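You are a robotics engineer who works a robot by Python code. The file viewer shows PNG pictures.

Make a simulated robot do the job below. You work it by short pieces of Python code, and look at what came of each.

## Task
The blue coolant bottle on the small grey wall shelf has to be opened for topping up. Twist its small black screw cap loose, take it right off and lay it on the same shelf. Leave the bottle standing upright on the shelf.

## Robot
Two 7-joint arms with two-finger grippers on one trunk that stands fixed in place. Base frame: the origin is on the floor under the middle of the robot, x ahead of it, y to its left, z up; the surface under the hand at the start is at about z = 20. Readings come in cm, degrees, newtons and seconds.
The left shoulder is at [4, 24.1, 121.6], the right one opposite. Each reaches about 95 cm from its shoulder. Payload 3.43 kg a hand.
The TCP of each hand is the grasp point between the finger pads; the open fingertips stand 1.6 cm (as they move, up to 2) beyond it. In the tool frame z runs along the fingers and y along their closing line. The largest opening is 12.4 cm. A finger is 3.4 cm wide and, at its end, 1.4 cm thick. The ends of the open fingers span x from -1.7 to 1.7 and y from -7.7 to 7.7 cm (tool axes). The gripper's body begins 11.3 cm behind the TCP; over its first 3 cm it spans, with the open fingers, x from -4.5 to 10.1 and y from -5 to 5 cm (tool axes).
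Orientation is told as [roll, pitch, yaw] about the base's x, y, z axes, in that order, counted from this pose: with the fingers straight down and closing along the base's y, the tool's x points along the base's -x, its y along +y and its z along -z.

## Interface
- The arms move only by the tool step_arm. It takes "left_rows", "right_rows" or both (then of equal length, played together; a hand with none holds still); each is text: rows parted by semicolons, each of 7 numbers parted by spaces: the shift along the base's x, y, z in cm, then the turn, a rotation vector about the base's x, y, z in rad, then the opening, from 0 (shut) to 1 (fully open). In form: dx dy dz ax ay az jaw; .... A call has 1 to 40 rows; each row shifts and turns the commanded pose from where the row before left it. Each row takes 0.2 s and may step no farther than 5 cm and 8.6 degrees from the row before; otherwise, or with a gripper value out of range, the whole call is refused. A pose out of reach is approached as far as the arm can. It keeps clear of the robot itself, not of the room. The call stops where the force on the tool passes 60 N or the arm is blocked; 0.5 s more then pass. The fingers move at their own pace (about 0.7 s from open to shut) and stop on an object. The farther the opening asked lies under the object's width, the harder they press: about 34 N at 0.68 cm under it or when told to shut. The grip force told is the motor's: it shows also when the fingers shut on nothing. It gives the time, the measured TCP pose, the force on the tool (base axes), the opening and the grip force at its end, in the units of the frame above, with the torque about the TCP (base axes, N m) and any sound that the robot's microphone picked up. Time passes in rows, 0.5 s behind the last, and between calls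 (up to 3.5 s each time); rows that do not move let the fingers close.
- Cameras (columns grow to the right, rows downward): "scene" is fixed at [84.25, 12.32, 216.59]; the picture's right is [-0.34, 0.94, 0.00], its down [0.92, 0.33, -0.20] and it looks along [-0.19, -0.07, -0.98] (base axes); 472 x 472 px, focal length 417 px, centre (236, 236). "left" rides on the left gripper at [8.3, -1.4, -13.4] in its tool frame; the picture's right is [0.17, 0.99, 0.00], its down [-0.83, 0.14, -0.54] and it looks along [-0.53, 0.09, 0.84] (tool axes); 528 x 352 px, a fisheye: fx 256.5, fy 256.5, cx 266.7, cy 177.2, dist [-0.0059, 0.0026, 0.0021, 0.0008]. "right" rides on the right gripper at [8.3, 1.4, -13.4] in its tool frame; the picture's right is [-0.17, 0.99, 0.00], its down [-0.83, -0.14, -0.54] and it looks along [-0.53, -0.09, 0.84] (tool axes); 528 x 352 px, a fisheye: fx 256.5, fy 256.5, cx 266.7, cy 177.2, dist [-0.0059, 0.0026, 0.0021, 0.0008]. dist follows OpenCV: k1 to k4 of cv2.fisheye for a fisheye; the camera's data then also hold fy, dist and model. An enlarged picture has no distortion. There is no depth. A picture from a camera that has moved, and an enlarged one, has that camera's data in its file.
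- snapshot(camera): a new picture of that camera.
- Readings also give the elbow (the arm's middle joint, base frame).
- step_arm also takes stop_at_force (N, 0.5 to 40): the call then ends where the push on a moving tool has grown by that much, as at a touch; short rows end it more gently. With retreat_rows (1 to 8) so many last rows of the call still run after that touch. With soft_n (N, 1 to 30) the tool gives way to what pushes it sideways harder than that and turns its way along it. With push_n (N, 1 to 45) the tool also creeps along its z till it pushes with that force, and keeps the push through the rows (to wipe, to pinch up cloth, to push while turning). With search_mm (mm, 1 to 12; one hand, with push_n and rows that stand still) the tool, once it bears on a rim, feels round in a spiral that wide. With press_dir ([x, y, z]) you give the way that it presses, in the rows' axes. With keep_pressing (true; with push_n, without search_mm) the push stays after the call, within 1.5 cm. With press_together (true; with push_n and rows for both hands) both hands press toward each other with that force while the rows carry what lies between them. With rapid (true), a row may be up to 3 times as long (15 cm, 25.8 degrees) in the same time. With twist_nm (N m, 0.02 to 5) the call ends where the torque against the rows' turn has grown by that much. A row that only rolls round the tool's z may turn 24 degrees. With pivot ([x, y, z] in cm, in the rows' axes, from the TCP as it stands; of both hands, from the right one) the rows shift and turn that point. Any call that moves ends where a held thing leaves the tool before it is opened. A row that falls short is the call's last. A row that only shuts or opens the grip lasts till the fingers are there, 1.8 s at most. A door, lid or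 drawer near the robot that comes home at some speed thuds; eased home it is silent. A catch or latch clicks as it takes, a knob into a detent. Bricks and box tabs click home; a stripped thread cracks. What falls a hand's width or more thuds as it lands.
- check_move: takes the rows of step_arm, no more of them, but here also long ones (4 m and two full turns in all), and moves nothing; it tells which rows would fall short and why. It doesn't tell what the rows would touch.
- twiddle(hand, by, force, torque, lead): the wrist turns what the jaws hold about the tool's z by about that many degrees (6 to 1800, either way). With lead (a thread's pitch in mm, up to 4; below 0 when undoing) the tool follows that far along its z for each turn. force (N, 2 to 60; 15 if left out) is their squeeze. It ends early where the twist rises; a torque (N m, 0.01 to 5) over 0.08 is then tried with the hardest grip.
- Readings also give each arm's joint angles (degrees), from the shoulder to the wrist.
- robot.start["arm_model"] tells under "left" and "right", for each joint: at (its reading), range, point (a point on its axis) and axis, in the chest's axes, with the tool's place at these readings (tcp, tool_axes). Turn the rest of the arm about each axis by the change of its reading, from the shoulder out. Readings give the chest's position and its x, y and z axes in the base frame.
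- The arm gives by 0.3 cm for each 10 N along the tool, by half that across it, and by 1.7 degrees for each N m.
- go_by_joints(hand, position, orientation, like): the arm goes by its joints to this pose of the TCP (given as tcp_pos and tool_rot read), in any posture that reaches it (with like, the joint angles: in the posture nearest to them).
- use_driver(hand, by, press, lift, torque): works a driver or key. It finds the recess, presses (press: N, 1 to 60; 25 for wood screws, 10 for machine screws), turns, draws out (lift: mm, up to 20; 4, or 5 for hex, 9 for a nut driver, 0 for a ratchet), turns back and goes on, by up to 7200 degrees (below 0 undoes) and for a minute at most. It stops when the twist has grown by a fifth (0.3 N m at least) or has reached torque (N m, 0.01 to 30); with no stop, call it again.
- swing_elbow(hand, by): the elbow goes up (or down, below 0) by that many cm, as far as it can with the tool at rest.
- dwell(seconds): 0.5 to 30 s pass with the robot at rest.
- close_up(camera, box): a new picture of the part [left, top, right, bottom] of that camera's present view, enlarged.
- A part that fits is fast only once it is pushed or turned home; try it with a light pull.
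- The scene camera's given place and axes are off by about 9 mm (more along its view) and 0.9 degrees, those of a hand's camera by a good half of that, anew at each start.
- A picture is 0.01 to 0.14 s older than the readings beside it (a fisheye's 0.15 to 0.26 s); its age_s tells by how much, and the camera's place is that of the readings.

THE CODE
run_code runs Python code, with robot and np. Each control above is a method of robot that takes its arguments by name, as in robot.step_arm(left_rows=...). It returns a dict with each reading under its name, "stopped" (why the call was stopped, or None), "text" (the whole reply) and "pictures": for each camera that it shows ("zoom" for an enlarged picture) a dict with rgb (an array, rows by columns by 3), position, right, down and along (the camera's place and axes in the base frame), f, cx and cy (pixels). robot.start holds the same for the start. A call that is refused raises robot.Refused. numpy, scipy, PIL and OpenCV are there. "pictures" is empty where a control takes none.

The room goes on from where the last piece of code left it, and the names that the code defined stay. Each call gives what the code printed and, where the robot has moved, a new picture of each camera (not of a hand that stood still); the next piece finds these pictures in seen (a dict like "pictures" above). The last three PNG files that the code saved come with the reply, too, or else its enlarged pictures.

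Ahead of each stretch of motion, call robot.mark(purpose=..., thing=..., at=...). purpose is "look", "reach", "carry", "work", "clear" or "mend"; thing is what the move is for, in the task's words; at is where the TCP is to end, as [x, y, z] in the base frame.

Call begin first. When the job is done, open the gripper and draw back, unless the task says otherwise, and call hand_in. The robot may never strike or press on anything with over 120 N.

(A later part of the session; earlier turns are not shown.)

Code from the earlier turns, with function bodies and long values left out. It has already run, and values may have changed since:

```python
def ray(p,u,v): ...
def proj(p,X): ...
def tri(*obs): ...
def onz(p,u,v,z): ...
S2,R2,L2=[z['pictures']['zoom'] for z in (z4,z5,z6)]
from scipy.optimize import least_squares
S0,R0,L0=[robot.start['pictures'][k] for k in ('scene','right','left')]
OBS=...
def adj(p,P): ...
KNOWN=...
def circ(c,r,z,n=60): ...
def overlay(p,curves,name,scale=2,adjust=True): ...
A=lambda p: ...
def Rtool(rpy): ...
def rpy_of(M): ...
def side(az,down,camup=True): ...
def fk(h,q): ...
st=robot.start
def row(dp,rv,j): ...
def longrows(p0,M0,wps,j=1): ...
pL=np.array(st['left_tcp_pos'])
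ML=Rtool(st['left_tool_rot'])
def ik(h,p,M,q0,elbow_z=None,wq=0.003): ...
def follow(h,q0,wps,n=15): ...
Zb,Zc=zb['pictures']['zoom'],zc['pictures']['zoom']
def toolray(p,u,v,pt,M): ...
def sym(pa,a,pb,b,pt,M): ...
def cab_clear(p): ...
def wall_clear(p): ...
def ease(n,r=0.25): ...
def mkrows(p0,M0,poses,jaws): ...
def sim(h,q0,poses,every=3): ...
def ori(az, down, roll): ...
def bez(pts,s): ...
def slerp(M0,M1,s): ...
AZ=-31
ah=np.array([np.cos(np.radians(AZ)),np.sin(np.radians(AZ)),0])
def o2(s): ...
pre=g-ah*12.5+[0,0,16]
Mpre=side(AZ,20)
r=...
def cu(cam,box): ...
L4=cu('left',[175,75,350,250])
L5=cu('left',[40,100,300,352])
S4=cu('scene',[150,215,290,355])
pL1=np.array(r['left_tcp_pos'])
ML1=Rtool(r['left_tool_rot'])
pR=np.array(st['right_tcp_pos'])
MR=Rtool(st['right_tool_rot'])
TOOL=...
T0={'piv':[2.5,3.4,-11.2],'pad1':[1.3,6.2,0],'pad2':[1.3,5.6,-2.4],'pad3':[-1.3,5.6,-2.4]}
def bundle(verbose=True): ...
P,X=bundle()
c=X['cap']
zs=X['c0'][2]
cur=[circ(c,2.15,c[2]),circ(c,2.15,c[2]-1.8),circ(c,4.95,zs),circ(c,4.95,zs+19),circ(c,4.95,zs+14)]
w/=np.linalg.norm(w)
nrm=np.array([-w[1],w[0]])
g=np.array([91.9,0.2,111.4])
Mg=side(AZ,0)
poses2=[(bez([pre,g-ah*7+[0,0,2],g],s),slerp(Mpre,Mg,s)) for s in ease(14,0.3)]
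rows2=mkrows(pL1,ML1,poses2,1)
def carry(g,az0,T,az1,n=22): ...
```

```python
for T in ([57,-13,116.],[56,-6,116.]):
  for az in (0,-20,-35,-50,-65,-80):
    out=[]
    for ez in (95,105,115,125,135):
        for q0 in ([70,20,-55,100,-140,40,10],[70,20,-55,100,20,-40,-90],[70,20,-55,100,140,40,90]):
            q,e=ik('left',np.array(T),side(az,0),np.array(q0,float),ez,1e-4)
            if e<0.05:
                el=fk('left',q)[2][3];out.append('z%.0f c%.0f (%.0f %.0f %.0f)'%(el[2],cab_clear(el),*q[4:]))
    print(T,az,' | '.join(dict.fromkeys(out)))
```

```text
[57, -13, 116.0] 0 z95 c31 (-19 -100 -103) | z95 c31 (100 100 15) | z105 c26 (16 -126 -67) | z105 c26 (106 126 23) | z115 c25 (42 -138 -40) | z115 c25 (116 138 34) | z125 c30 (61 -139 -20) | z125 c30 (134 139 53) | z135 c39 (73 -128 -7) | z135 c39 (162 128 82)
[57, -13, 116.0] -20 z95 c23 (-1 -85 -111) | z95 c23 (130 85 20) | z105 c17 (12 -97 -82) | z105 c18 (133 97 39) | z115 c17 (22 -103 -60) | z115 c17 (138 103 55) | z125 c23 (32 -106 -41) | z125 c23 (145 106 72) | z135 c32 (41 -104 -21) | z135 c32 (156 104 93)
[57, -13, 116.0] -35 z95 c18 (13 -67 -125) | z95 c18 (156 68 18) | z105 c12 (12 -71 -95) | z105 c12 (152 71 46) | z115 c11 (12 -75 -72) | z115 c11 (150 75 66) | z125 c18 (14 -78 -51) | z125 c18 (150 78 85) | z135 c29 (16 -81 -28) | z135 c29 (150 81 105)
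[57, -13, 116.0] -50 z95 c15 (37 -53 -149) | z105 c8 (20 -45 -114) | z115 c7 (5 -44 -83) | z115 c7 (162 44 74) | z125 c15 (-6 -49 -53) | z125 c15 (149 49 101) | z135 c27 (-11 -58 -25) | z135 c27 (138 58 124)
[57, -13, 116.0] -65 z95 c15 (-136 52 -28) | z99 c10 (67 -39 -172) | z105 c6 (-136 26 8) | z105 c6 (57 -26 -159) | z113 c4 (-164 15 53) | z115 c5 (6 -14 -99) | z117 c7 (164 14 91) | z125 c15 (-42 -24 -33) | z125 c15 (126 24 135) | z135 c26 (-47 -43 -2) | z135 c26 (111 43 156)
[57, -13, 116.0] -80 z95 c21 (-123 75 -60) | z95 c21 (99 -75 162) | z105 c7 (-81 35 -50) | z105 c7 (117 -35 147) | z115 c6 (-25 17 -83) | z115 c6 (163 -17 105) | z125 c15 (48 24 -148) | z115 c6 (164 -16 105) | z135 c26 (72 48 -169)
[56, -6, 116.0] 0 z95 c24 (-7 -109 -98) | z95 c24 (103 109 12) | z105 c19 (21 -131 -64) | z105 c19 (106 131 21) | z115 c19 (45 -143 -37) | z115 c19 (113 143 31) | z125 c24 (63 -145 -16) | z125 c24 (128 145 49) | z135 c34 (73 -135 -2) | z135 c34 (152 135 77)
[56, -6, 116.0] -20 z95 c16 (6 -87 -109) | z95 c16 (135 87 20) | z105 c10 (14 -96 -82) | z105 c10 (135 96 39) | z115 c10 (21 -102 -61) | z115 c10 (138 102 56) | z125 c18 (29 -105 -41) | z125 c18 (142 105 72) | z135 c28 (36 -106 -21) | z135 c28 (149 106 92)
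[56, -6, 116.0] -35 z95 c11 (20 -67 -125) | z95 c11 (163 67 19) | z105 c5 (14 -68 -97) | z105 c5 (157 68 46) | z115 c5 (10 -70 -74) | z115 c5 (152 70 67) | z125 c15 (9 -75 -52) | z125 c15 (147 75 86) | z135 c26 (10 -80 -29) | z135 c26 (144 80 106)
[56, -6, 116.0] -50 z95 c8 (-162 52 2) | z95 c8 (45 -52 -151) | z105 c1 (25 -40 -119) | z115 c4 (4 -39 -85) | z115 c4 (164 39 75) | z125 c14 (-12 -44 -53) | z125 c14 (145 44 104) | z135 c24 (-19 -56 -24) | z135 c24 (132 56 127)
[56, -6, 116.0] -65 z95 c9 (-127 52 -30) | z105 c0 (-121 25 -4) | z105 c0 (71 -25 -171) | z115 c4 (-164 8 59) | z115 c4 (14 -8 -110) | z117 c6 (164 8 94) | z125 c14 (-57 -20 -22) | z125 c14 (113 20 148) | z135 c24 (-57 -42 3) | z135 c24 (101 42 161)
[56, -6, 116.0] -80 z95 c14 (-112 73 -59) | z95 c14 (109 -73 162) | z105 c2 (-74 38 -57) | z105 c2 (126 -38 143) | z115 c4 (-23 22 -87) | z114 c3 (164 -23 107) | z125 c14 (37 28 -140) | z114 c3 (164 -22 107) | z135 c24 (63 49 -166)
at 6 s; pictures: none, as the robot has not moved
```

```python
def carry(g,az0,T,az1,n=20):
    up=g+np.r_[nrm*2.0,7.0];azu=az0+11
    ps=[(g+np.r_[nrm*2.0*a,7*b],side(az0+11*c,0)) for a,b,c in ((0.15,0.08,0.1),(0.45,0.22,0.35),(0.75,0.45,0.6),(0.9,0.72,0.82),(1,1,1))]
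    ps+=[(bez([up,up+[-12,2,2],T+[10,10,9],T],s),side(azu+(az1-azu)*s,0)) for s in ease(n)]
    return ps
def simq(h,q0,poses):
    q=np.array(q0,float);mc=99;me=0;mj=0
    for p,M in poses:
        q2,e=ik(h,p,M,q);mj=max(mj,np.abs(q2-q).max());q=q2;mc=min(mc,cab_clear(fk(h,q)[2][3]));me=max(me,e)
    return q,mc,me,mj
T=np.array([57,-11,114.])
for az in (-28,-29,-30,-31,-32,-33):
    a_=side(az,0)[:,2]
    ps=[(bez([pre,g-a_*7+[0,0,2],g],s),slerp(Mpre,side(az,0),s)) for s in ease(14,0.3)]
    a=simq('left',r['left_joint angles'],ps);cp=carry(g,az,T,-12);b=simq('left',a[0],cp)
    print(az,np.round(a[0]),np.round(a[1:],1),np.round(b[0]),np.round(b[1:],1))
    print(robot.check_move(left_rows=mkrows(pL1,ML1,ps+cp,1))['text'][:300])
```

```text
-28 [  74.    6.  -65.   38. -135.    1.   17.] [9.4 0.  6. ] [  -0.  -23.  -21.  114. -164.   24.  -49.] [19.6 12.1 29. ]
rows 39 max step [2.8  2.75]
every row is in reach
-29 [  76.    7.  -73.   37. -128.   -2.   18.] [9.4 0.  6.3] [  -0.  -23.  -21.  114. -164.   24.  -49.] [19.1 12.1 37.3]
rows 39 max step [2.8  2.75]
left hand would fall short: row 18, 19, 21, 22, 23, 24, 25, 26, 27, 28, 29, 30, 31, 32, 33, 34, 35, 36, 37, 38 (row 18: joint 5 at its end (1 is at the shoulder); short by 0.9 cm and 1.0 degrees; another posture of the arm reaches the last pose)
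-30 [  79.    7.  -81.   36. -121.   -6.   21.] [9.4 0.  7.8] [  -0.  -23.  -21.  114. -164.   24.  -49.] [18.8 12.1 37.8]
rows 39 max step [2.8  2.75]
left hand would fall short: row 18, 19, 21, 22, 23, 24, 25, 26, 27, 28, 29, 30, 31, 32, 33, 34, 35, 36, 37, 38 (row 18: joint 5 at its end (1 is at the shoulder); short by 0.4 cm and 1.0 degrees; another posture of the arm reaches the last pose)
-31 [  81.    7.  -89.   35. -116.   -9.   25.] [ 9.3  0.  10.1] [  -0.  -23.  -21.  114. -164.   24.  -49.] [18.6 12.1 23.4]
rows 39 max step [2.8  2.75]
left hand would fall short: row 19, 21, 22, 23, 24, 25, 26, 27, 28, 29, 30, 31, 32, 33, 34, 35, 36, 37, 38 (row 19: joint 5 at its end (1 is at the shoulder); short by 1.6 cm and 2.0 degrees; another posture of the arm reaches the last pose)
-32 [ 69.   1. -39.  33. -82.  16. -70.] [ 9.3  0.  28.1] [  -0.  -23.  -21.  114. -164.   24.  -49.] [20.7 12.1 37.6]
rows 39 max step [2.8  2.75]
left hand would fall short: row 20, 21, 22, 23, 24, 25, 26, 27, 28, 29, 30, 31, 32, 33, 34, 35, 36, 37, 38 (row 20: joint 5 at its end (1 is at the shoulder); short by 0.4 cm and 1.0 degrees; another posture of the arm reaches the last pose)
-33 [ 69.   0. -36.  32. -81.  18. -74.] [ 9.3  0.  29.8] [  -0.  -23.  -21.  114. -164.   24.  -49.] [20.9 12.1 32.6]
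rows 39 max step [2.8  2.75]
every row is in reach
at 6 s; pictures: scene
```

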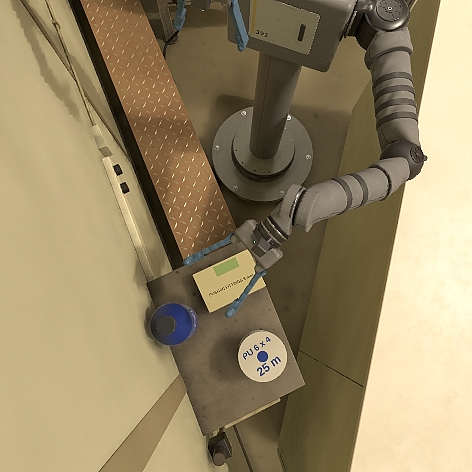

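```python
def swing(h,q,dz):
    q=np.array(q,float);p,M,pts=fk(h,q);z0=pts[3][2]
    for s in np.linspace(0,1,6)[1:]: q,e=ik(h,p,M,q,z0+dz*s,3e-4)
    return q
for dz in (0,4,7,10,13):
  q1=swing('left',r['left_joint angles'],dz);print('dz',dz,np.round(q1),fk('left',q1)[2][3])
  for az in (-27,-29,-31,-33,-36):
    a_=side(az,0)[:,2]
    ps=[(bez([pre,g-a_*7+[0,0,2],g],s),slerp(Mpre,side(az,0),s)) for s in ease(14,0.3)]
    a=simq('left',q1,ps);cp=carry(g,az,T,-12);b=simq('left',a[0],cp)
    print('   ',az,np.round(a[0]),np.round(a[1:],1),np.round(b[0]),np.round(b[1:],1))
```

```text
dz 0 [  88.   28.  -63.   77. -134.   56.    5.] [ 37.81  38.54 121.83]
    -27 [  72.    5.  -59.   39. -143.    3.   18.] [9.4 0.  5.7] [  -0.  -23.  -21.  114. -164.   24.  -49.] [20.  12.1 44.8]
    -29 [  76.    7.  -73.   37. -128.   -2.   18.] [9.4 0.  6.3] [  -0.  -23.  -21.  114. -164.   24.  -49.] [19.1 12.1 37.3]
    -31 [  81.    7.  -89.   35. -116.   -9.   25.] [ 9.3  0.  10.1] [  -0.  -23.  -21.  114. -164.   24.  -49.] [18.6 12.1 23.4]
    -33 [ 69.   0. -36.  32. -81.  18. -74.] [ 9.3  0.  29.8] [  -0.  -23.  -21.  114. -164.   24.  -49.] [20.9 12.1 32.6]
    -36 [ 71.  -2. -30.  26. -78.  25. -86.] [ 9.3  0.  21.5] [  -0.  -23.  -21.  114. -164.   24.  -49.] [18.5 12.1 30.7]
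dz 4 [  96.   30.  -77.   77. -125.   47.   13.] [ 36.96  39.81 125.83]
    -27 [  72.    5.  -61.   39. -155.    3.   32.] [10.3  0.   5.7] [  -0.  -23.  -21.  114. -164.   24.  -49.] [19.6 12.1 45.5]
    -29 [  76.    6.  -71.   37. -142.   -2.   30.] [10.3  0.   5.9] [  -0.  -23.  -21.  114. -164.   24.  -49.] [19.  12.1 37.4]
    -31 [  79.    7.  -83.   35. -130.   -8.   33.] [10.3  0.   6.3] [  -0.  -23.  -21.  114. -164.   24.  -49.] [18.3 12.1 25.1]
    -33 [  83.    6.  -96.   32. -121.  -14.   40.] [10.4  0.   8.2] [ 101.    4. -112.  116.   45. -120.  -25.] [18.8  0.  56.5]
    -36 [ 71.  -1. -35.  26. -71.  24. -87.] [10.4  0.  36.5] [  -0.  -23.  -21.  114. -164.   24.  -49.] [18.5 12.1 44. ]
dz 7 [ 102.   31.  -88.   77. -119.   40.   18.] [ 36.27  40.16 128.83]
    -27 [  73.    5.  -62.   39. -162.    2.   40.] [11.2  0.   6.5] [  -0.  -23.  -21.  114. -164.   24.  -49.] [19.5 12.1 45.6]
    -29 [  75.    6.  -70.   37. -151.   -2.   38.] [11.2  0.   5.9] [  -0.  -23.  -21.  114. -164.   24.  -49.] [18.8 12.1 37.4]
    -31 [  79.    7.  -80.   35. -139.   -7.   39.] [11.3  0.   6.1] [  -0.  -23.  -21.  114. -164.   24.  -49.] [18.1 12.1 28.5]
    -33 [  82.    6.  -92.   32. -129.  -13.   44.] [11.5  0.   6.5] [  -0.  -23.  -21.  114. -164.   24.  -49.] [17.4 12.1 31.3]
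    -36 [  86.    4. -109.   26. -119.  -22.   54.] [11.8  0.   8.5] [ 104.    3. -115.  116.   47. -119.  -22.] [17.9  0.  63.9]
dz 10 [ 109.   30.  -99.   77. -113.   33.   23.] [ 35.52  40.01 131.83]
    -27 [  73.    5.  -63.   39. -164.    2.   42.] [12.   0.   8.3] [  -0.  -23.  -21.  114. -164.   24.  -49.] [19.5 12.1 45.6]
    -29 [  75.    6.  -70.   37. -158.   -2.   45.] [12.   0.   7.5] [  -0.  -23.  -21.  114. -164.   24.  -49.] [18.8 12.1 37.4]
    -31 [  78.    7.  -78.   35. -147.   -6.   45.] [12.1  0.   6.7] [  -0.  -23.  -21.  114. -164.   24.  -49.] [18.  12.1 28.5]
    -33 [  81.    6.  -88.   32. -137.  -12.   48.] [12.4  0.   6.4] [  -0.  -23.  -21.  114. -164.   24.  -49.] [17.2 12.1 31.3]
    -36 [  85.    4. -105.   26. -126.  -21.   56.] [13.1  0.   7.1] [  -0.  -23.  -21.  114. -164.   24.  -49.] [16.2 12.1 20.6]
dz 13 [ 115.   29. -109.   77. -106.   26.   28.] [ 34.72  39.34 134.82]
    -27 [  73.    5.  -63.   39. -164.    2.   42.] [12.5  0.   9.9] [  -0.  -23.  -21.  114. -164.   24.  -49.] [19.5 12.1 45.6]
    -29 [  75.    6.  -69.   37. -164.   -2.   51.] [12.5  0.   9.3] [  -0.  -23.  -21.  114. -164.   24.  -49.] [18.8 12.1 37.4]
    -31 [  77.    7.  -76.   35. -154.   -6.   50.] [12.6  0.   8.6] [  -0.  -23.  -21.  114. -164.   24.  -49.] [17.9 12.1 28.6]
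    -33 [  80.    6.  -86.   32. -144.  -11.   51.] [12.9  0.   7.8] [  -0.  -23.  -21.  114. -164.   24.  -49.] [17.  12.1 31.3]
    -36 [  84.    5. -101.   26. -132.  -20.   58.] [13.7  0.   7.1] [  -0.  -23.  -21.  114. -164.   24.  -49.] [16.1 12.1 20.6]
at 6 s; pictures: none, as the robot has not moved
```

```python
W3=np.r_[w,0];N3=np.r_[nrm,0];Z3=np.array([0,0,1.])
def shelfco(p): return np.array([(np.array(p[:2])-X['c0'][:2])@w,wall_clear(p)])
for n in ('cap','c1','c2','ba','bb','bc','bd','spool'): print(n,shelfco(X[n]))
def carryY(g,az0,T,az1,n=20,lift=2.0):
    ps=[(g+N3*a+Z3*b,side(az0,0)) for a,b in ((0.4,0.5),(1.1,lift*0.65))]
    up=g+N3*1.1+Z3*lift*0.65
    ps+=[(bez([up,g+N3*2-W3*3+Z3*(lift+1),g-W3*22+Z3*(lift+1),T-N3*8+W3*3,T],s),side(az0+(az1-az0)*s,0)) for s in ease(n)]
    return ps
T=np.array([57,-12,113.]);print(shelfco(T))
print([np.round(shelfco(p),1).tolist() for p,M in carryY(g,-31,T,-12)])
for az in (-29,-30,-31,-32,-34):
    a_=side(az,0)[:,2]
    ps=[(bez([pre,g-a_*7+[0,0,2],g],s),slerp(Mpre,side(az,0),s)) for s in ease(14,0.3)]
    a=simq('left',r['left_joint angles'],ps);cp=carryY(g,az,T,-12);b=simq('left',a[0],cp)
    print(az,np.round(a[0]),np.round(a[1:],1),np.round(b[0]),np.round(b[1:],1))
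    for dz in (3,6):
        qs=swing('left',a[0],dz);b=simq('left',qs,carry(g,az,T,-12));print('    swing',dz,np.round(qs),np.round(b[0]),np.round(b[1:],1))
    print(robot.check_move(left_rows=mkrows(pL1,ML1,ps+cp,1))['text'][:300])
```

```text
cap [14.04  5.07]
c1 [-1.33 31.51]
c2 [42.68 30.56]
ba [ 3.48 13.35]
bb [14.66 13.92]
bc [13.93 30.78]
bd [ 2.78 30.54]
spool [30.2  22.48]
[-19.97  19.68]
[[14.0, 5.5], [14.0, 6.2], [13.9, 6.2], [13.6, 6.3], [13.0, 6.4], [11.8, 6.4], [9.8, 6.5], [7.2, 6.6], [4.3, 6.8], [1.3, 7.1], [-1.8, 7.6], [-4.9, 8.2], [-7.8, 9.1], [-10.5, 10.2], [-13.0, 11.5], [-15.1, 13.0], [-16.9, 14.7], [-18.3, 16.4], [-19.1, 17.8], [-19.6, 18.8], [-19.9, 19.5], [-20.0, 19.7]]
-29 [  76.    7.  -73.   37. -128.   -2.   18.] [9.4 0.  6.3] [  -0.  -23.  -22.  113. -164.   22.  -48.] [17.5 12.  43.8]
    swing 3 [ 83.   7. -94.  37. -83. -10.  -2.] [  94.    4. -108.  114.   40. -120.  -31.] [19.5  0.  25.7]
    swing 6 [  89.    6. -116.   37.  -66.  -19.    7.] [ 106.   -0. -118.  114.   48. -119.  -18.] [21.4  0.  19.8]
rows 36 max step [3.13 2.05]
left hand would fall short: row 22, 23, 24, 25, 26, 27, 28, 29, 30, 31, 32, 33, 34, 35 (row 22: joint 5 at its end (1 is at the shoulder); short by 1.3 cm and 1.0 degrees; another posture of the arm reaches the last pose)
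-30 [  79.    7.  -81.   36. -121.   -6.   21.] [9.4 0.  7.8] [  -0.  -23.  -22.  113. -164.   22.  -48.] [17.2 12.  46.1]
    swing 3 [  85.    7. -103.   36.  -85.  -14.   10.] [  99.    3. -112.  114.   44. -120.  -25.] [19.8  0.  27.8]
    swing 6 [  92.    4. -128.   36.  -64.  -23.   18.] [ 114.   -5. -124.  114.   53. -116.  -10.] [22.7  0.  17.8]
rows 36 max step [3.13 2.04]
left hand would fall short: row 22, 23, 24, 25, 26, 27, 28, 29, 30, 31, 32, 33, 34, 35 (row 22: joint 5 at its end (1 is at the shoulder); short by 0.6 cm and 0.0 degrees; another posture of the arm reaches the last pose)
-31 [  81.    7.  -89.   35. -116.   -9.   25.] [ 9.3  0.  10.1] [  -0.  -23.  -22.  113. -164.   22.  -48.] [16.9 12.  36.7]
    swing 3 [  88.    6. -113.   35.  -83.  -18.   19.] [ 105.    0. -117.  114.   48. -119.  -19.] [20.6  0.  26.1]
    swing 6 [  94.    1. -141.   35.  -58.  -28.   28.] [ 121.  -11. -130.  114.   57. -111.   -3.] [24.6  0.  14.4]
rows 36 max step [3.13 2.04]
left hand would fall short: row 23, 24, 25, 26, 27, 28, 29, 30, 31, 32, 33, 34, 35 (row 23: joint 5 at its end (1 is at the shoulder); short by 3.0 cm and 1.0 degrees; another posture of the arm reaches the last pose)
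-32 [ 69.   1. -39.  33. -82.  16. -70.] [ 9.3  0.  28.1] [  -0.  -23.  -22.  113. -164.   22.  -48.] [18.4 12.  31.8]
    swing 3 [  76.    6.  -69.   33.  -11.    8. -106.] [  55.    5.  -74.  114.    5. -104.  -81.] [8.  0.  7.8]
    swing 6 [  83.    7.  -95.   33.   58.   12. -154.] [  24.  -13.  -48.  114.  -20.  -75. -125.] [18.1  0.  24.5]
rows 36 max step [3.13 2.04]
every row is in reach
-34 [ 69.  -1. -34.  30. -80.  21. -78.] [ 9.3  0.  25.2] [  -0.  -23.  -22.  113. -164.   22.  -48.] [18.4 12.  23.3]
    swing 3 [  77.    5.  -70.   30.  -12.   13. -107.] [  57.    6.  -76.  114.    7. -106.  -78.] [7.6 0.  8.3]
    swing 6 [  84.    6.  -99.   30.   48.   16. -142.] [  29.   -8.  -53.  114.  -16.  -81. -117.] [15.4  0.  19.5]
rows 36 max step [3.13 2.06]
every row is in reach
at 6 s; pictures: scene
```

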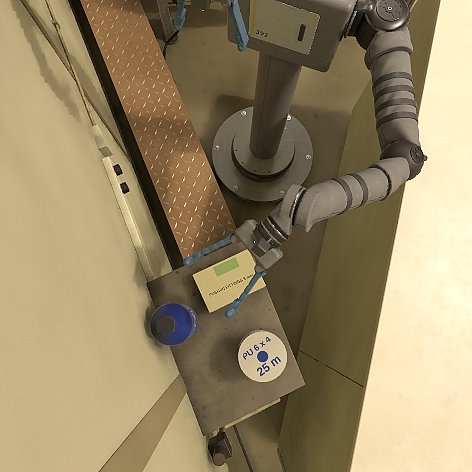

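```python
AZ=-30.5;Mg=side(AZ,0);ah=Mg[:,2]
poses2=[(bez([pL1,g-ah*7+[0,0,2],g],s),slerp(ML1,Mg,s)) for s in ease(14,0.3)]
rows2=mkrows(pre,Mpre,poses2,1)
robot.mark(purpose="reach",thing="blue coolant bottle",at=g.tolist())
r=robot.step_arm(left_rows=rows2);print(r['text'])
S5=cu('scene',[135,260,255,380]);L6=cu('left',[100,20,430,330])
```

```text
rows 14 max step [2.52 2.06]
time: 9.3
left_tcp_pos: [91.83, 0.25, 111.52]
left_tool_rot: [73.9, 89.9, -136.8]
left_contact_force: [0.4, -0.5, 0.0]
left_torque: [-0.02, 0.0, -0.02]
left_opening: 12.4
left_grasp_force: 0.1
left_joint angles: [81.4, 7.2, -89.8, 35.4, -108.7, -9.0, 19.0]
left_elbow: [40.12, 25.39, 115.9]
right_tcp_pos: [32.18, -10.71, 139.05]
right_tool_rot: [0.0, -0.1, 0.0]
right_contact_force: [-0.2, -0.1, 0.0]
right_torque: [-0.01, 0.0, 0.0]
right_opening: 12.39
right_grasp_force: 0.0
right_joint angles: [143.2, 29.4, -86.2, 94.0, -97.8, 147.3, -162.3]
right_elbow: [23.88, -39.54, 148.3]
left joints allow a turn about the tool's z of: [230.0, -160.0]
chest position: [0.0, -0.04, 121.59]
chest axes: [[1.0, 0.0, 0.0], [0.0, 1.0, 0.0], [0.0, 0.0, 1.0]]
at 9 s; pictures: scene, left, 042_zoom.png, 043_zoom.png
```

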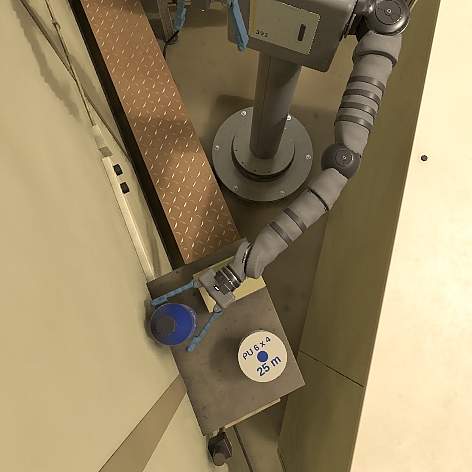

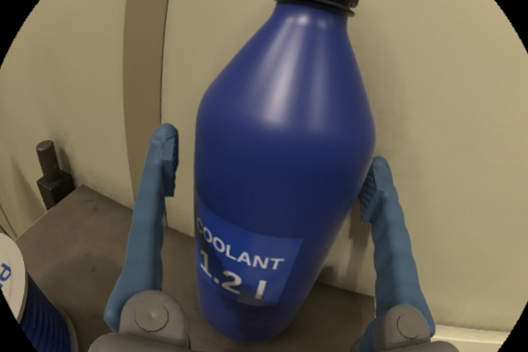

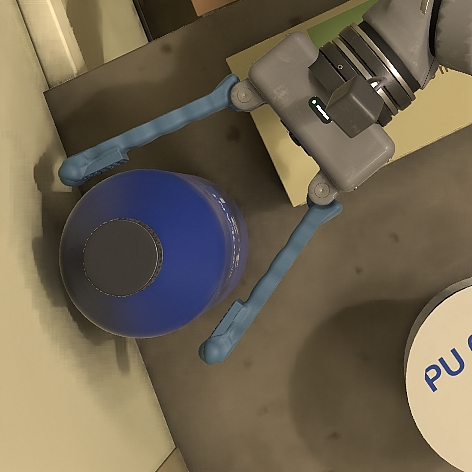

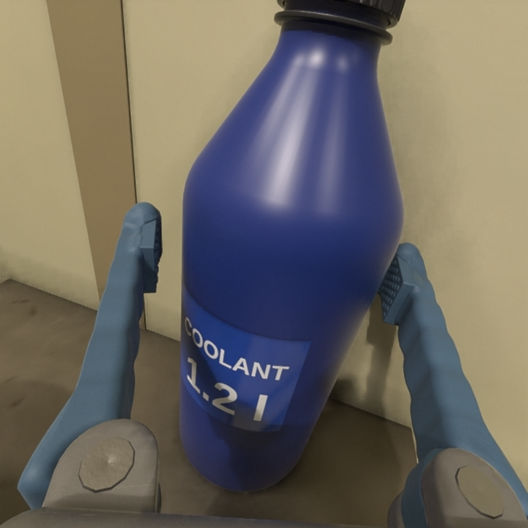

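```python
def Mcam(p,hand):
    s=-1 if hand=='left' else 1
    C0=np.stack([robot.start['pictures'][hand][k] for k in ('right','down','along')],1)
    C=np.stack([p[k] for k in ('right','down','along')],1)
    M=C@C0.T@(ML if hand=='left' else MR);u,_,vt=np.linalg.svd(M);return u@vt
pL2=np.array(r['left_tcp_pos']);ML2=Rtool(r['left_tool_rot']);print(ML2,Mcam(L6,'left'))
pads=[np.array([pL2+ML2@(X[n]*[1,sg,1]) for n in ('pad1','pad2','pad3')]) for sg in (1,-1)]+[np.array([pL2+ML2@(X['piv']*[1,sg,1]) for sg in (1,-1)])]
cur=[circ(c,2.1,c[2]),circ(c,2.1,c[2]-1.55),circ(c,4.95,zs),circ(c,4.95,zs+19),circ(c,4.95,112.8)]+pads
overlay(S5,cur,'a.png');overlay(L6,cur,'b.png')
```

```text
[[ 0.   -0.51  0.86]
 [ 0.   -0.86 -0.51]
 [ 1.    0.   -0.  ]] [[ 0.   -0.51  0.86]
 [ 0.   -0.86 -0.51]
 [ 1.    0.    0.  ]]
at 9 s; pictures: a.png, b.png
```

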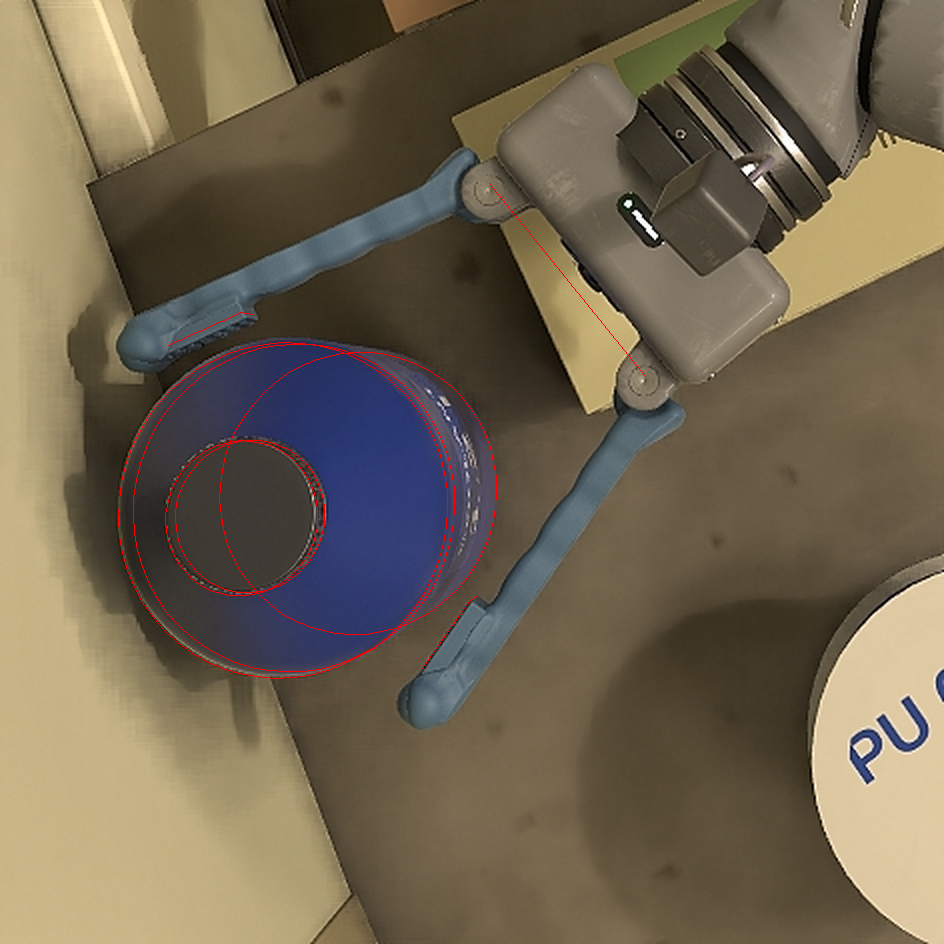

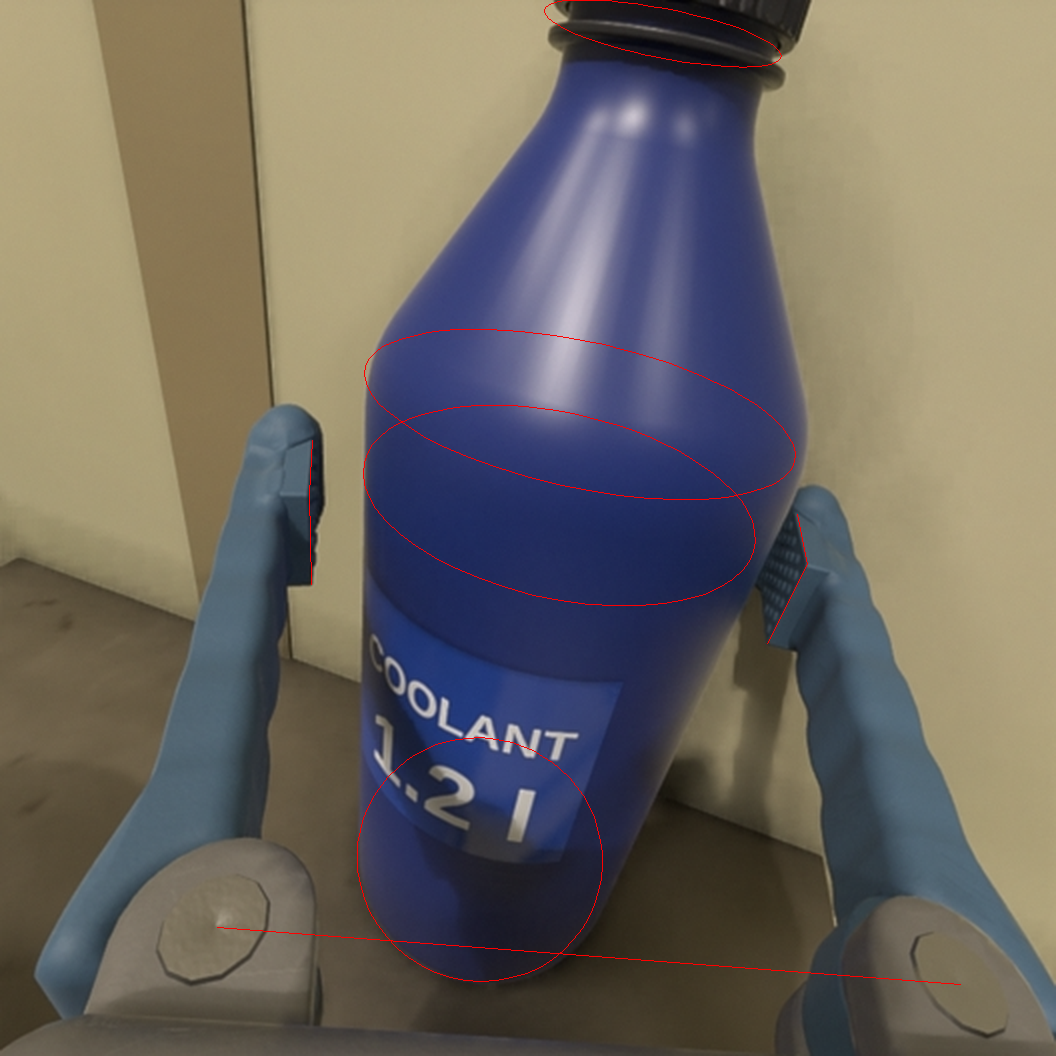

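```python
g2=g+Mg[:,1]*0.12
r=robot.step_arm(left_rows=row(g2-g,[0,0,0],0.85)+'; '+row([0,0,0],[0,0,0],0.75)+'; '+row([0,0,0],[0,0,0],0));print(r['text'])
T=np.array([57,-11,113.])
cp=carry(g2,AZ,T,-14)
for dz in (0,2,3,4,5):
    qs=swing('left',r['left_joint angles'],dz);b=simq('left',qs,cp);print('swing',dz,np.round(qs),np.round(b[0]),np.round(b[1:],1))
print(robot.check_move(left_rows=mkrows(g2,Mg,cp,0))['text'][:300])
S6=cu('scene',[135,260,255,380])
```

```text
time: 10.5
left_tcp_pos: [91.79, 0.02, 111.24]
left_tool_rot: [53.3, 89.9, -157.4]
left_contact_force: [0.9, 0.2, -0.5]
left_mean force: [0.36, -0.11, 0.16]
left_torque: [0.0, 0.0, 0.04]
left_opening: 9.95
left_grasp_force: 33.3
left_joint angles: [81.0, 7.2, -89.1, 35.5, -108.7, -8.7, 18.1]
left_elbow: [40.36, 26.13, 115.91]
right_tcp_pos: [32.18, -10.72, 139.05]
right_tool_rot: [0.0, -0.1, 0.0]
right_contact_force: [-0.1, -0.6, -0.7]
right_mean force: [-0.13, 0.06, 0.13]
right_torque: [-0.03, -0.02, 0.01]
right_opening: 12.39
right_grasp_force: 0.0
right_joint angles: [143.2, 29.4, -86.2, 94.0, -97.8, 147.3, -162.3]
right_elbow: [23.88, -39.54, 148.3]
left joints allow a turn about the tool's z of: [230.0, -160.0]
chest position: [0.0, -0.04, 121.59]
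chest axes: [[1.0, 0.0, 0.0], [0.0, 1.0, 0.0], [0.0, 0.0, 1.0]]
swing 0 [  81.    7.  -89.   36. -109.   -9.   18.] [  -0.  -23.  -21.  114. -164.   25.  -49.] [18.7 11.1 27.3]
swing 2 [  85.    7. -104.   36.  -88.  -14.   14.] [ 100.    5. -114.  117.   41. -117.  -26.] [19.8  0.  29.2]
swing 3 [  88.    6. -112.   36.  -80.  -17.   15.] [ 104.    3. -117.  117.   43. -116.  -22.] [20.6  0.  24.6]
swing 4 [  90.    5. -120.   36.  -73.  -20.   18.] [ 109.    1. -121.  117.   46. -115.  -16.] [21.6  0.  20.9]
swing 5 [  92.    3. -129.   36.  -65.  -23.   21.] [ 114.   -3. -126.  117.   50. -114.  -10.] [22.9  0.  17.6]
rows 25 max step [2.82 2.75]
every row is in reach
at 11 s; pictures: scene, left, 047_zoom.png
```

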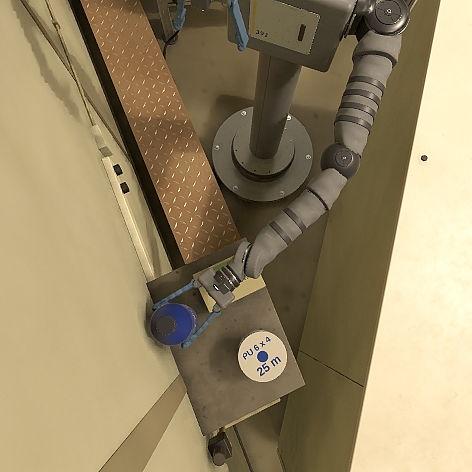

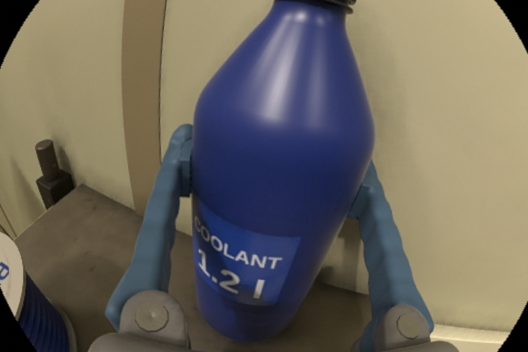

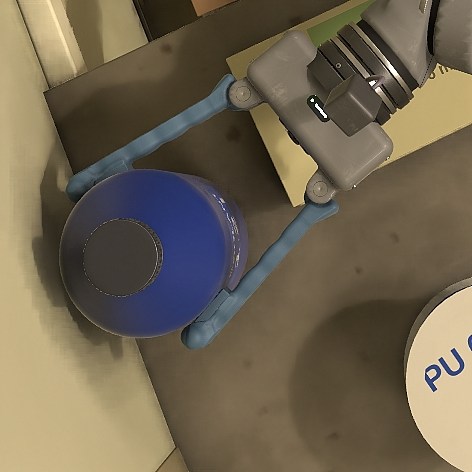

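```python
robot.mark(purpose="carry",thing="blue coolant bottle",at=T.tolist())
r=robot.swing_elbow(hand="left",by=4)
def brief(r,hs=('left','right')):
    print('t',r['time'],'stopped',r['stopped'])
    for h in hs: print(h,{k[len(h)+1:]:v for k,v in r.items() if k.startswith(h)})
    ex=[l for l in r['text'].split('\n') if not l.startswith(('left','right','chest','time'))]
    if ex: print(ex)
brief(r,['left'])
print(robot.check_move(left_rows=mkrows(g2,Mg,cp,0))['text'][:300])
r=robot.step_arm(left_rows=mkrows(g2,Mg,cp[:3],0));brief(r,['left']);print(cp[2][0])
```

```text
t 11.9 stopped None
left {'tcp_pos': [91.75, 0.03, 111.41], 'tool_rot': [88.9, 89.9, -121.9], 'contact_force': [-0.1, -0.6, 0.6], 'torque': [0.0, -0.06, -0.05], 'opening': 9.95, 'grasp_force': 33.9, 'joint angles': [88.8, 5.4, -116.3, 35.4, -76.0, -18.9, 16.5], 'elbow': [40.8, 24.95, 119.34]}
rows 25 max step [2.82 2.75]
every row is in reach
rows 3 max step [1.72 2.75]
t 13.2 stopped None
left {'tcp_pos': [90.89, 1.13, 114.41], 'tool_rot': [29.4, 89.7, -174.6], 'contact_force': [0.2, -0.2, -10.8], 'torque': [0.0, 0.0, 0.01], 'opening': 9.95, 'grasp_force': 32.9, 'joint angles': [94.5, 9.6, -117.3, 49.5, -26.7, -23.3, -28.3], 'elbow': [40.56, 27.35, 122.99], "joints allow a turn about the tool's z of": [170.0, -350.0]}
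[ 90.83   1.2  114.55]
at 13 s; pictures: scene, left
```

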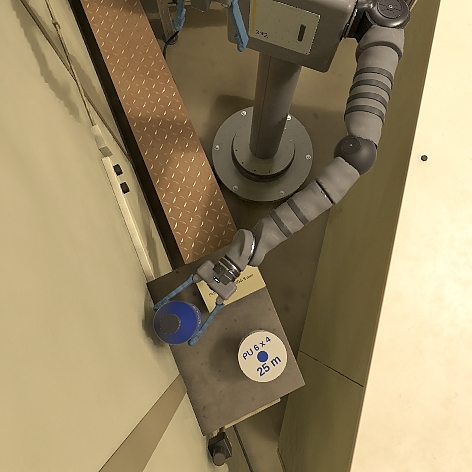

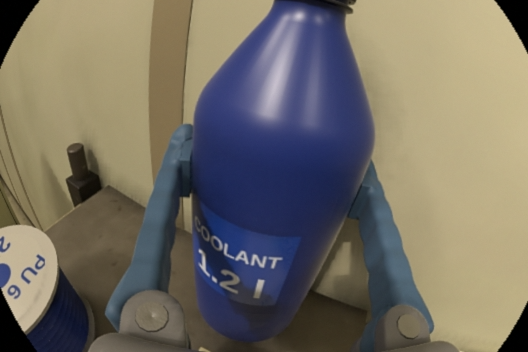

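```python
p0,M0=cp[2];az0=AZ+11*0.6
T=np.array([57,-11,113.]);AZT=-14
N=28;ss=ease(N,0.25)
ctrl=[p0,p0+[-1,1,9],p0+[-14,0,7],T+[5,3,8],T]
cl=[(bez(ctrl,s),side(az0+(AZT-az0)*s,0)) for s in ss]
print([np.round(np.r_[shelfco(p),p[2]-15.2],1).tolist() for p,M in cl])
hov=T+[0,0,11.9+6.5];YAW=-170
sr=ease(N,0.15)
cr=[(bez([pR,pR+[6,0,0],hov+[-5,0,8],hov],s),Rtool([0,0,YAW*s2])) for s,s2 in zip(ss,sr)]
rl=mkrows(p0,M0,cl,0);rrr=mkrows(pR,MR,cr,list(1-0.48*ss))
sim('left',r['left_joint angles'],cl,4);sim('right',r['right_joint angles'],cr,4)
print([round(float(np.linalg.norm(a[0]+[0,0,12]-b[0])),1) for a,b in zip(cl,cr)])
print(robot.check_move(left_rows=rl,right_rows=rrr)['text'])
```

```text
[[13.9, 6.6, 99.5], [13.9, 6.7, 99.8], [13.8, 6.8, 100.4], [13.7, 7.0, 101.1], [13.4, 7.3, 102.0], [13.0, 7.8, 102.9], [12.2, 8.4, 103.7], [11.2, 9.2, 104.5], [9.9, 10.0, 105.0], [8.5, 10.9, 105.5], [6.8, 11.8, 105.7], [5.0, 12.7, 105.8], [3.1, 13.6, 105.8], [1.1, 14.5, 105.7], [-1.1, 15.4, 105.5], [-3.3, 16.2, 105.2], [-5.5, 16.9, 104.8], [-7.7, 17.6, 104.3], [-9.9, 18.2, 103.7], [-11.9, 18.8, 102.9], [-13.9, 19.3, 102.0], [-15.6, 19.6, 101.1], [-16.9, 19.9, 100.2], [-17.9, 20.1, 99.4], [-18.5, 20.3, 98.7], [-19.0, 20.4, 98.2], [-19.2, 20.4, 97.9], [-19.3, 20.4, 97.8]]
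rows 28 max step [2.37 0.47]
rows 28 max step [1.4  7.14]
0 [ 90.8   1.2 114.7] q [  95.   10. -117.   50.  -27.  -24.  -28.] e0.00 el [ 41.  28. 123.] wr [ 68.  11. 115.] cab 21 wall 60 29
4 [ 90.    1.4 117.2] q [  99.   11. -121.   55.  -18.  -26.  -32.] e0.00 el [ 40.  28. 126.] wr [ 67.  11. 117.] cab 22 wall 61 30
8 [ 85.6   1.1 120.2] q [ 108.   15. -125.   71.   -1.  -37.  -38.] e0.00 el [ 39.  31. 131.] wr [ 63.  10. 120.] cab 24 wall 63 32
12 [ 78.1  -0.9 121. ] q [ 113.   17. -125.   90.   13.  -55.  -39.] e0.00 el [ 37.  33. 134.] wr [ 55.   7. 121.] cab 26 wall 66 35
16 [ 69.6  -4.3 120. ] q [ 114.   16. -121.  106.   25.  -76.  -37.] e0.00 el [ 37.  32. 135.] wr [ 46.   3. 120.] cab 27 wall 65 38
20 [ 61.8  -8.2 117.2] q [ 109.   11. -116.  115.   36.  -99.  -31.] e0.00 el [ 39.  28. 132.] wr [ 38.  -2. 117.] cab 27 wall 62 40
24 [ 57.7 -10.6 113.9] q [ 103.    6. -114.  117.   41. -114.  -27.] e0.00 el [ 40.  25. 128.] wr [ 34.  -5. 114.] cab 26 wall 58 41
27 [ 57. -11. 113.] q [ 101.    5. -114.  117.   41. -117.  -26.] e0.00 el [ 40.  24. 127.] wr [ 33.  -5. 113.] cab 26 wall 58 41
0 [ 32.2 -10.7 139.1] q [ 143.   29.  -86.   94.  -98.  148. -162.] e0.00 el [ 24. -39. 149.] wr [ 32. -11. 164.] cab 91 wall 22 37
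4 [ 33.9 -10.7 139.1] q [ 142.   29.  -87.   92. -100.  149. -145.] e0.00 el [ 24. -39. 148.] wr [ 34. -11. 164.] cab 90 wall 22 36
8 [ 38.2 -10.8 139. ] q [ 141.   26.  -90.   85. -106.  150. -124.] e0.00 el [ 26. -38. 148.] wr [ 38. -11. 163.] cab 89 wall 22 33
12 [ 43.6 -10.8 138.5] q [ 138.   23.  -93.   77. -112.  152. -104.] e0.00 el [ 28. -36. 147.] wr [ 44. -11. 163.] cab 87 wall 22 30
16 [ 49.  -10.9 137.2] q [ 134.   19.  -94.   67. -119.  153.  -84.] e0.00 el [ 30. -33. 146.] wr [ 49. -11. 162.] cab 85 wall 22 26
20 [ 53.8 -11.  134.7] q [ 128.   16.  -93.   59. -126.  154.  -61.] e0.00 el [ 32. -31. 144.] wr [ 54. -11. 159.] cab 82 wall 22 23
24 [ 56.5 -11.  132.1] q [ 123.   15.  -88.   57. -133.  155.  -36.] e0.00 el [ 34. -31. 141.] wr [ 57. -11. 157.] cab 81 wall 21 21
27 [ 57.  -11.  131.4] q [ 121.   15.  -87.   57. -135.  155.  -29.] e0.00 el [ 35. -31. 141.] wr [ 57. -11. 156.] cab 81 wall 21 20
[61.0, 60.7, 60.2, 59.4, 58.3, 56.7, 54.6, 52.1, 49.3, 46.3, 43.1, 39.8, 36.3, 32.8, 29.3, 25.7, 22.2, 18.8, 15.6, 12.6, 10.0, 8.1, 7.0, 6.4, 6.3, 6.3, 6.4, 6.4]
every row is in reach
at 13 s; pictures: scene
```

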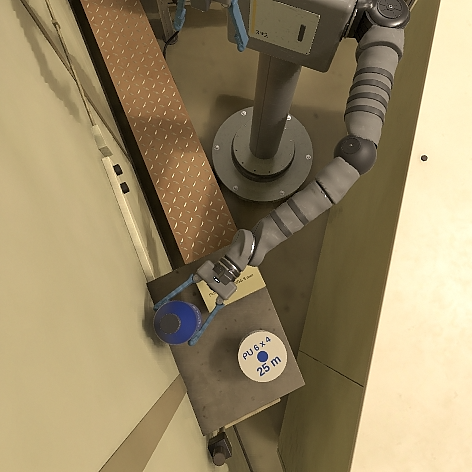

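```python
robot.mark(purpose="carry",thing="blue coolant bottle",at=T.tolist())
r=robot.step_arm(left_rows=rl,right_rows=rrr);brief(r)
cL=cl[-1];cR=cr[-1]
```

```text
t 19.2 stopped None
left {'tcp_pos': [57.1, -11.03, 112.99], 'tool_rot': [20.1, 89.6, -174.3], 'contact_force': [-0.6, -0.5, -10.6], 'torque': [-0.02, 0.01, 0.0], 'opening': 9.95, 'grasp_force': 33.2, 'joint angles': [100.7, 5.0, -113.6, 116.5, 40.8, -116.1, -26.1], 'elbow': [40.21, 24.6, 126.9], "joints allow a turn about the tool's z of": [110.0, -260.0]}
right {'tcp_pos': [57.23, -10.96, 131.37], 'tool_rot': [0.1, 0.0, -170.1], 'contact_force': [0.4, -1.1, 0.7], 'torque': [0.0, -0.01, -0.01], 'opening': 6.46, 'grasp_force': 0.1, 'joint angles': [125.8, 14.7, -96.5, 56.3, -119.6, 144.7, -22.7], 'elbow': [33.71, -30.3, 142.66], "joints allow a turn about the tool's z of": [200.0, -150.0]}
at 19 s; pictures: scene, right, left
```

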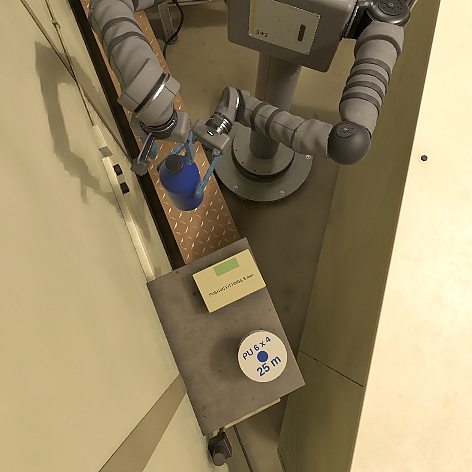

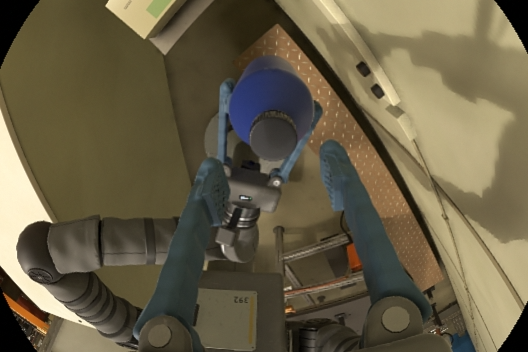

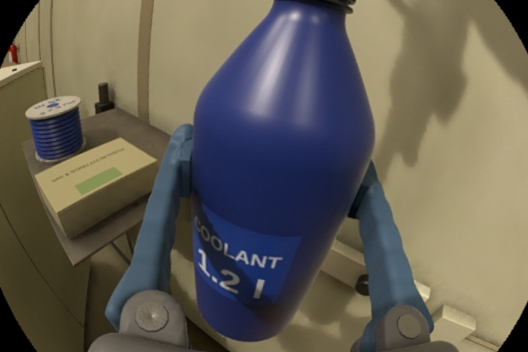

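```python
R7=cu('right',[190,70,360,240]);S7=cu('scene',[130,105,240,215]);L7=cu('left',[255,0,375,60])
R70=dict(seen['right']);R70['cam']='right'
pL3=np.array(r['left_tcp_pos']);ML3=Rtool(r['left_tool_rot']);pR3=np.array(r['right_tcp_pos']);MR3=Rtool(r['right_tool_rot'])
for p,nm in ((R7,'a.png'),(S7,'b.png'),(R70,'c.png')): overlay(p,[],nm)
cc=pL3+ML3@[11.9,0,0.1];print(cc,proj(A(R7),cc),proj(A(S7),cc))
for n in ('c1','ba','bd','k1','k2','p1','p2'): print(n,proj(A(R70),X[n])*2)
```

```text
[ 57.28 -11.05 124.89] [[250.15 234.49]] [[189.46 252.7 ]]
c1 [[329.41 113.97]]
ba [[415.61 -66.99]]
bd [[285.6   83.87]]
k1 [[755.52 184.2 ]]
k2 [[726.48 141.16]]
p1 [[464.5  128.12]]
p2 [[554.92  48.18]]
at 19 s; pictures: a.png, b.png, c.png
```

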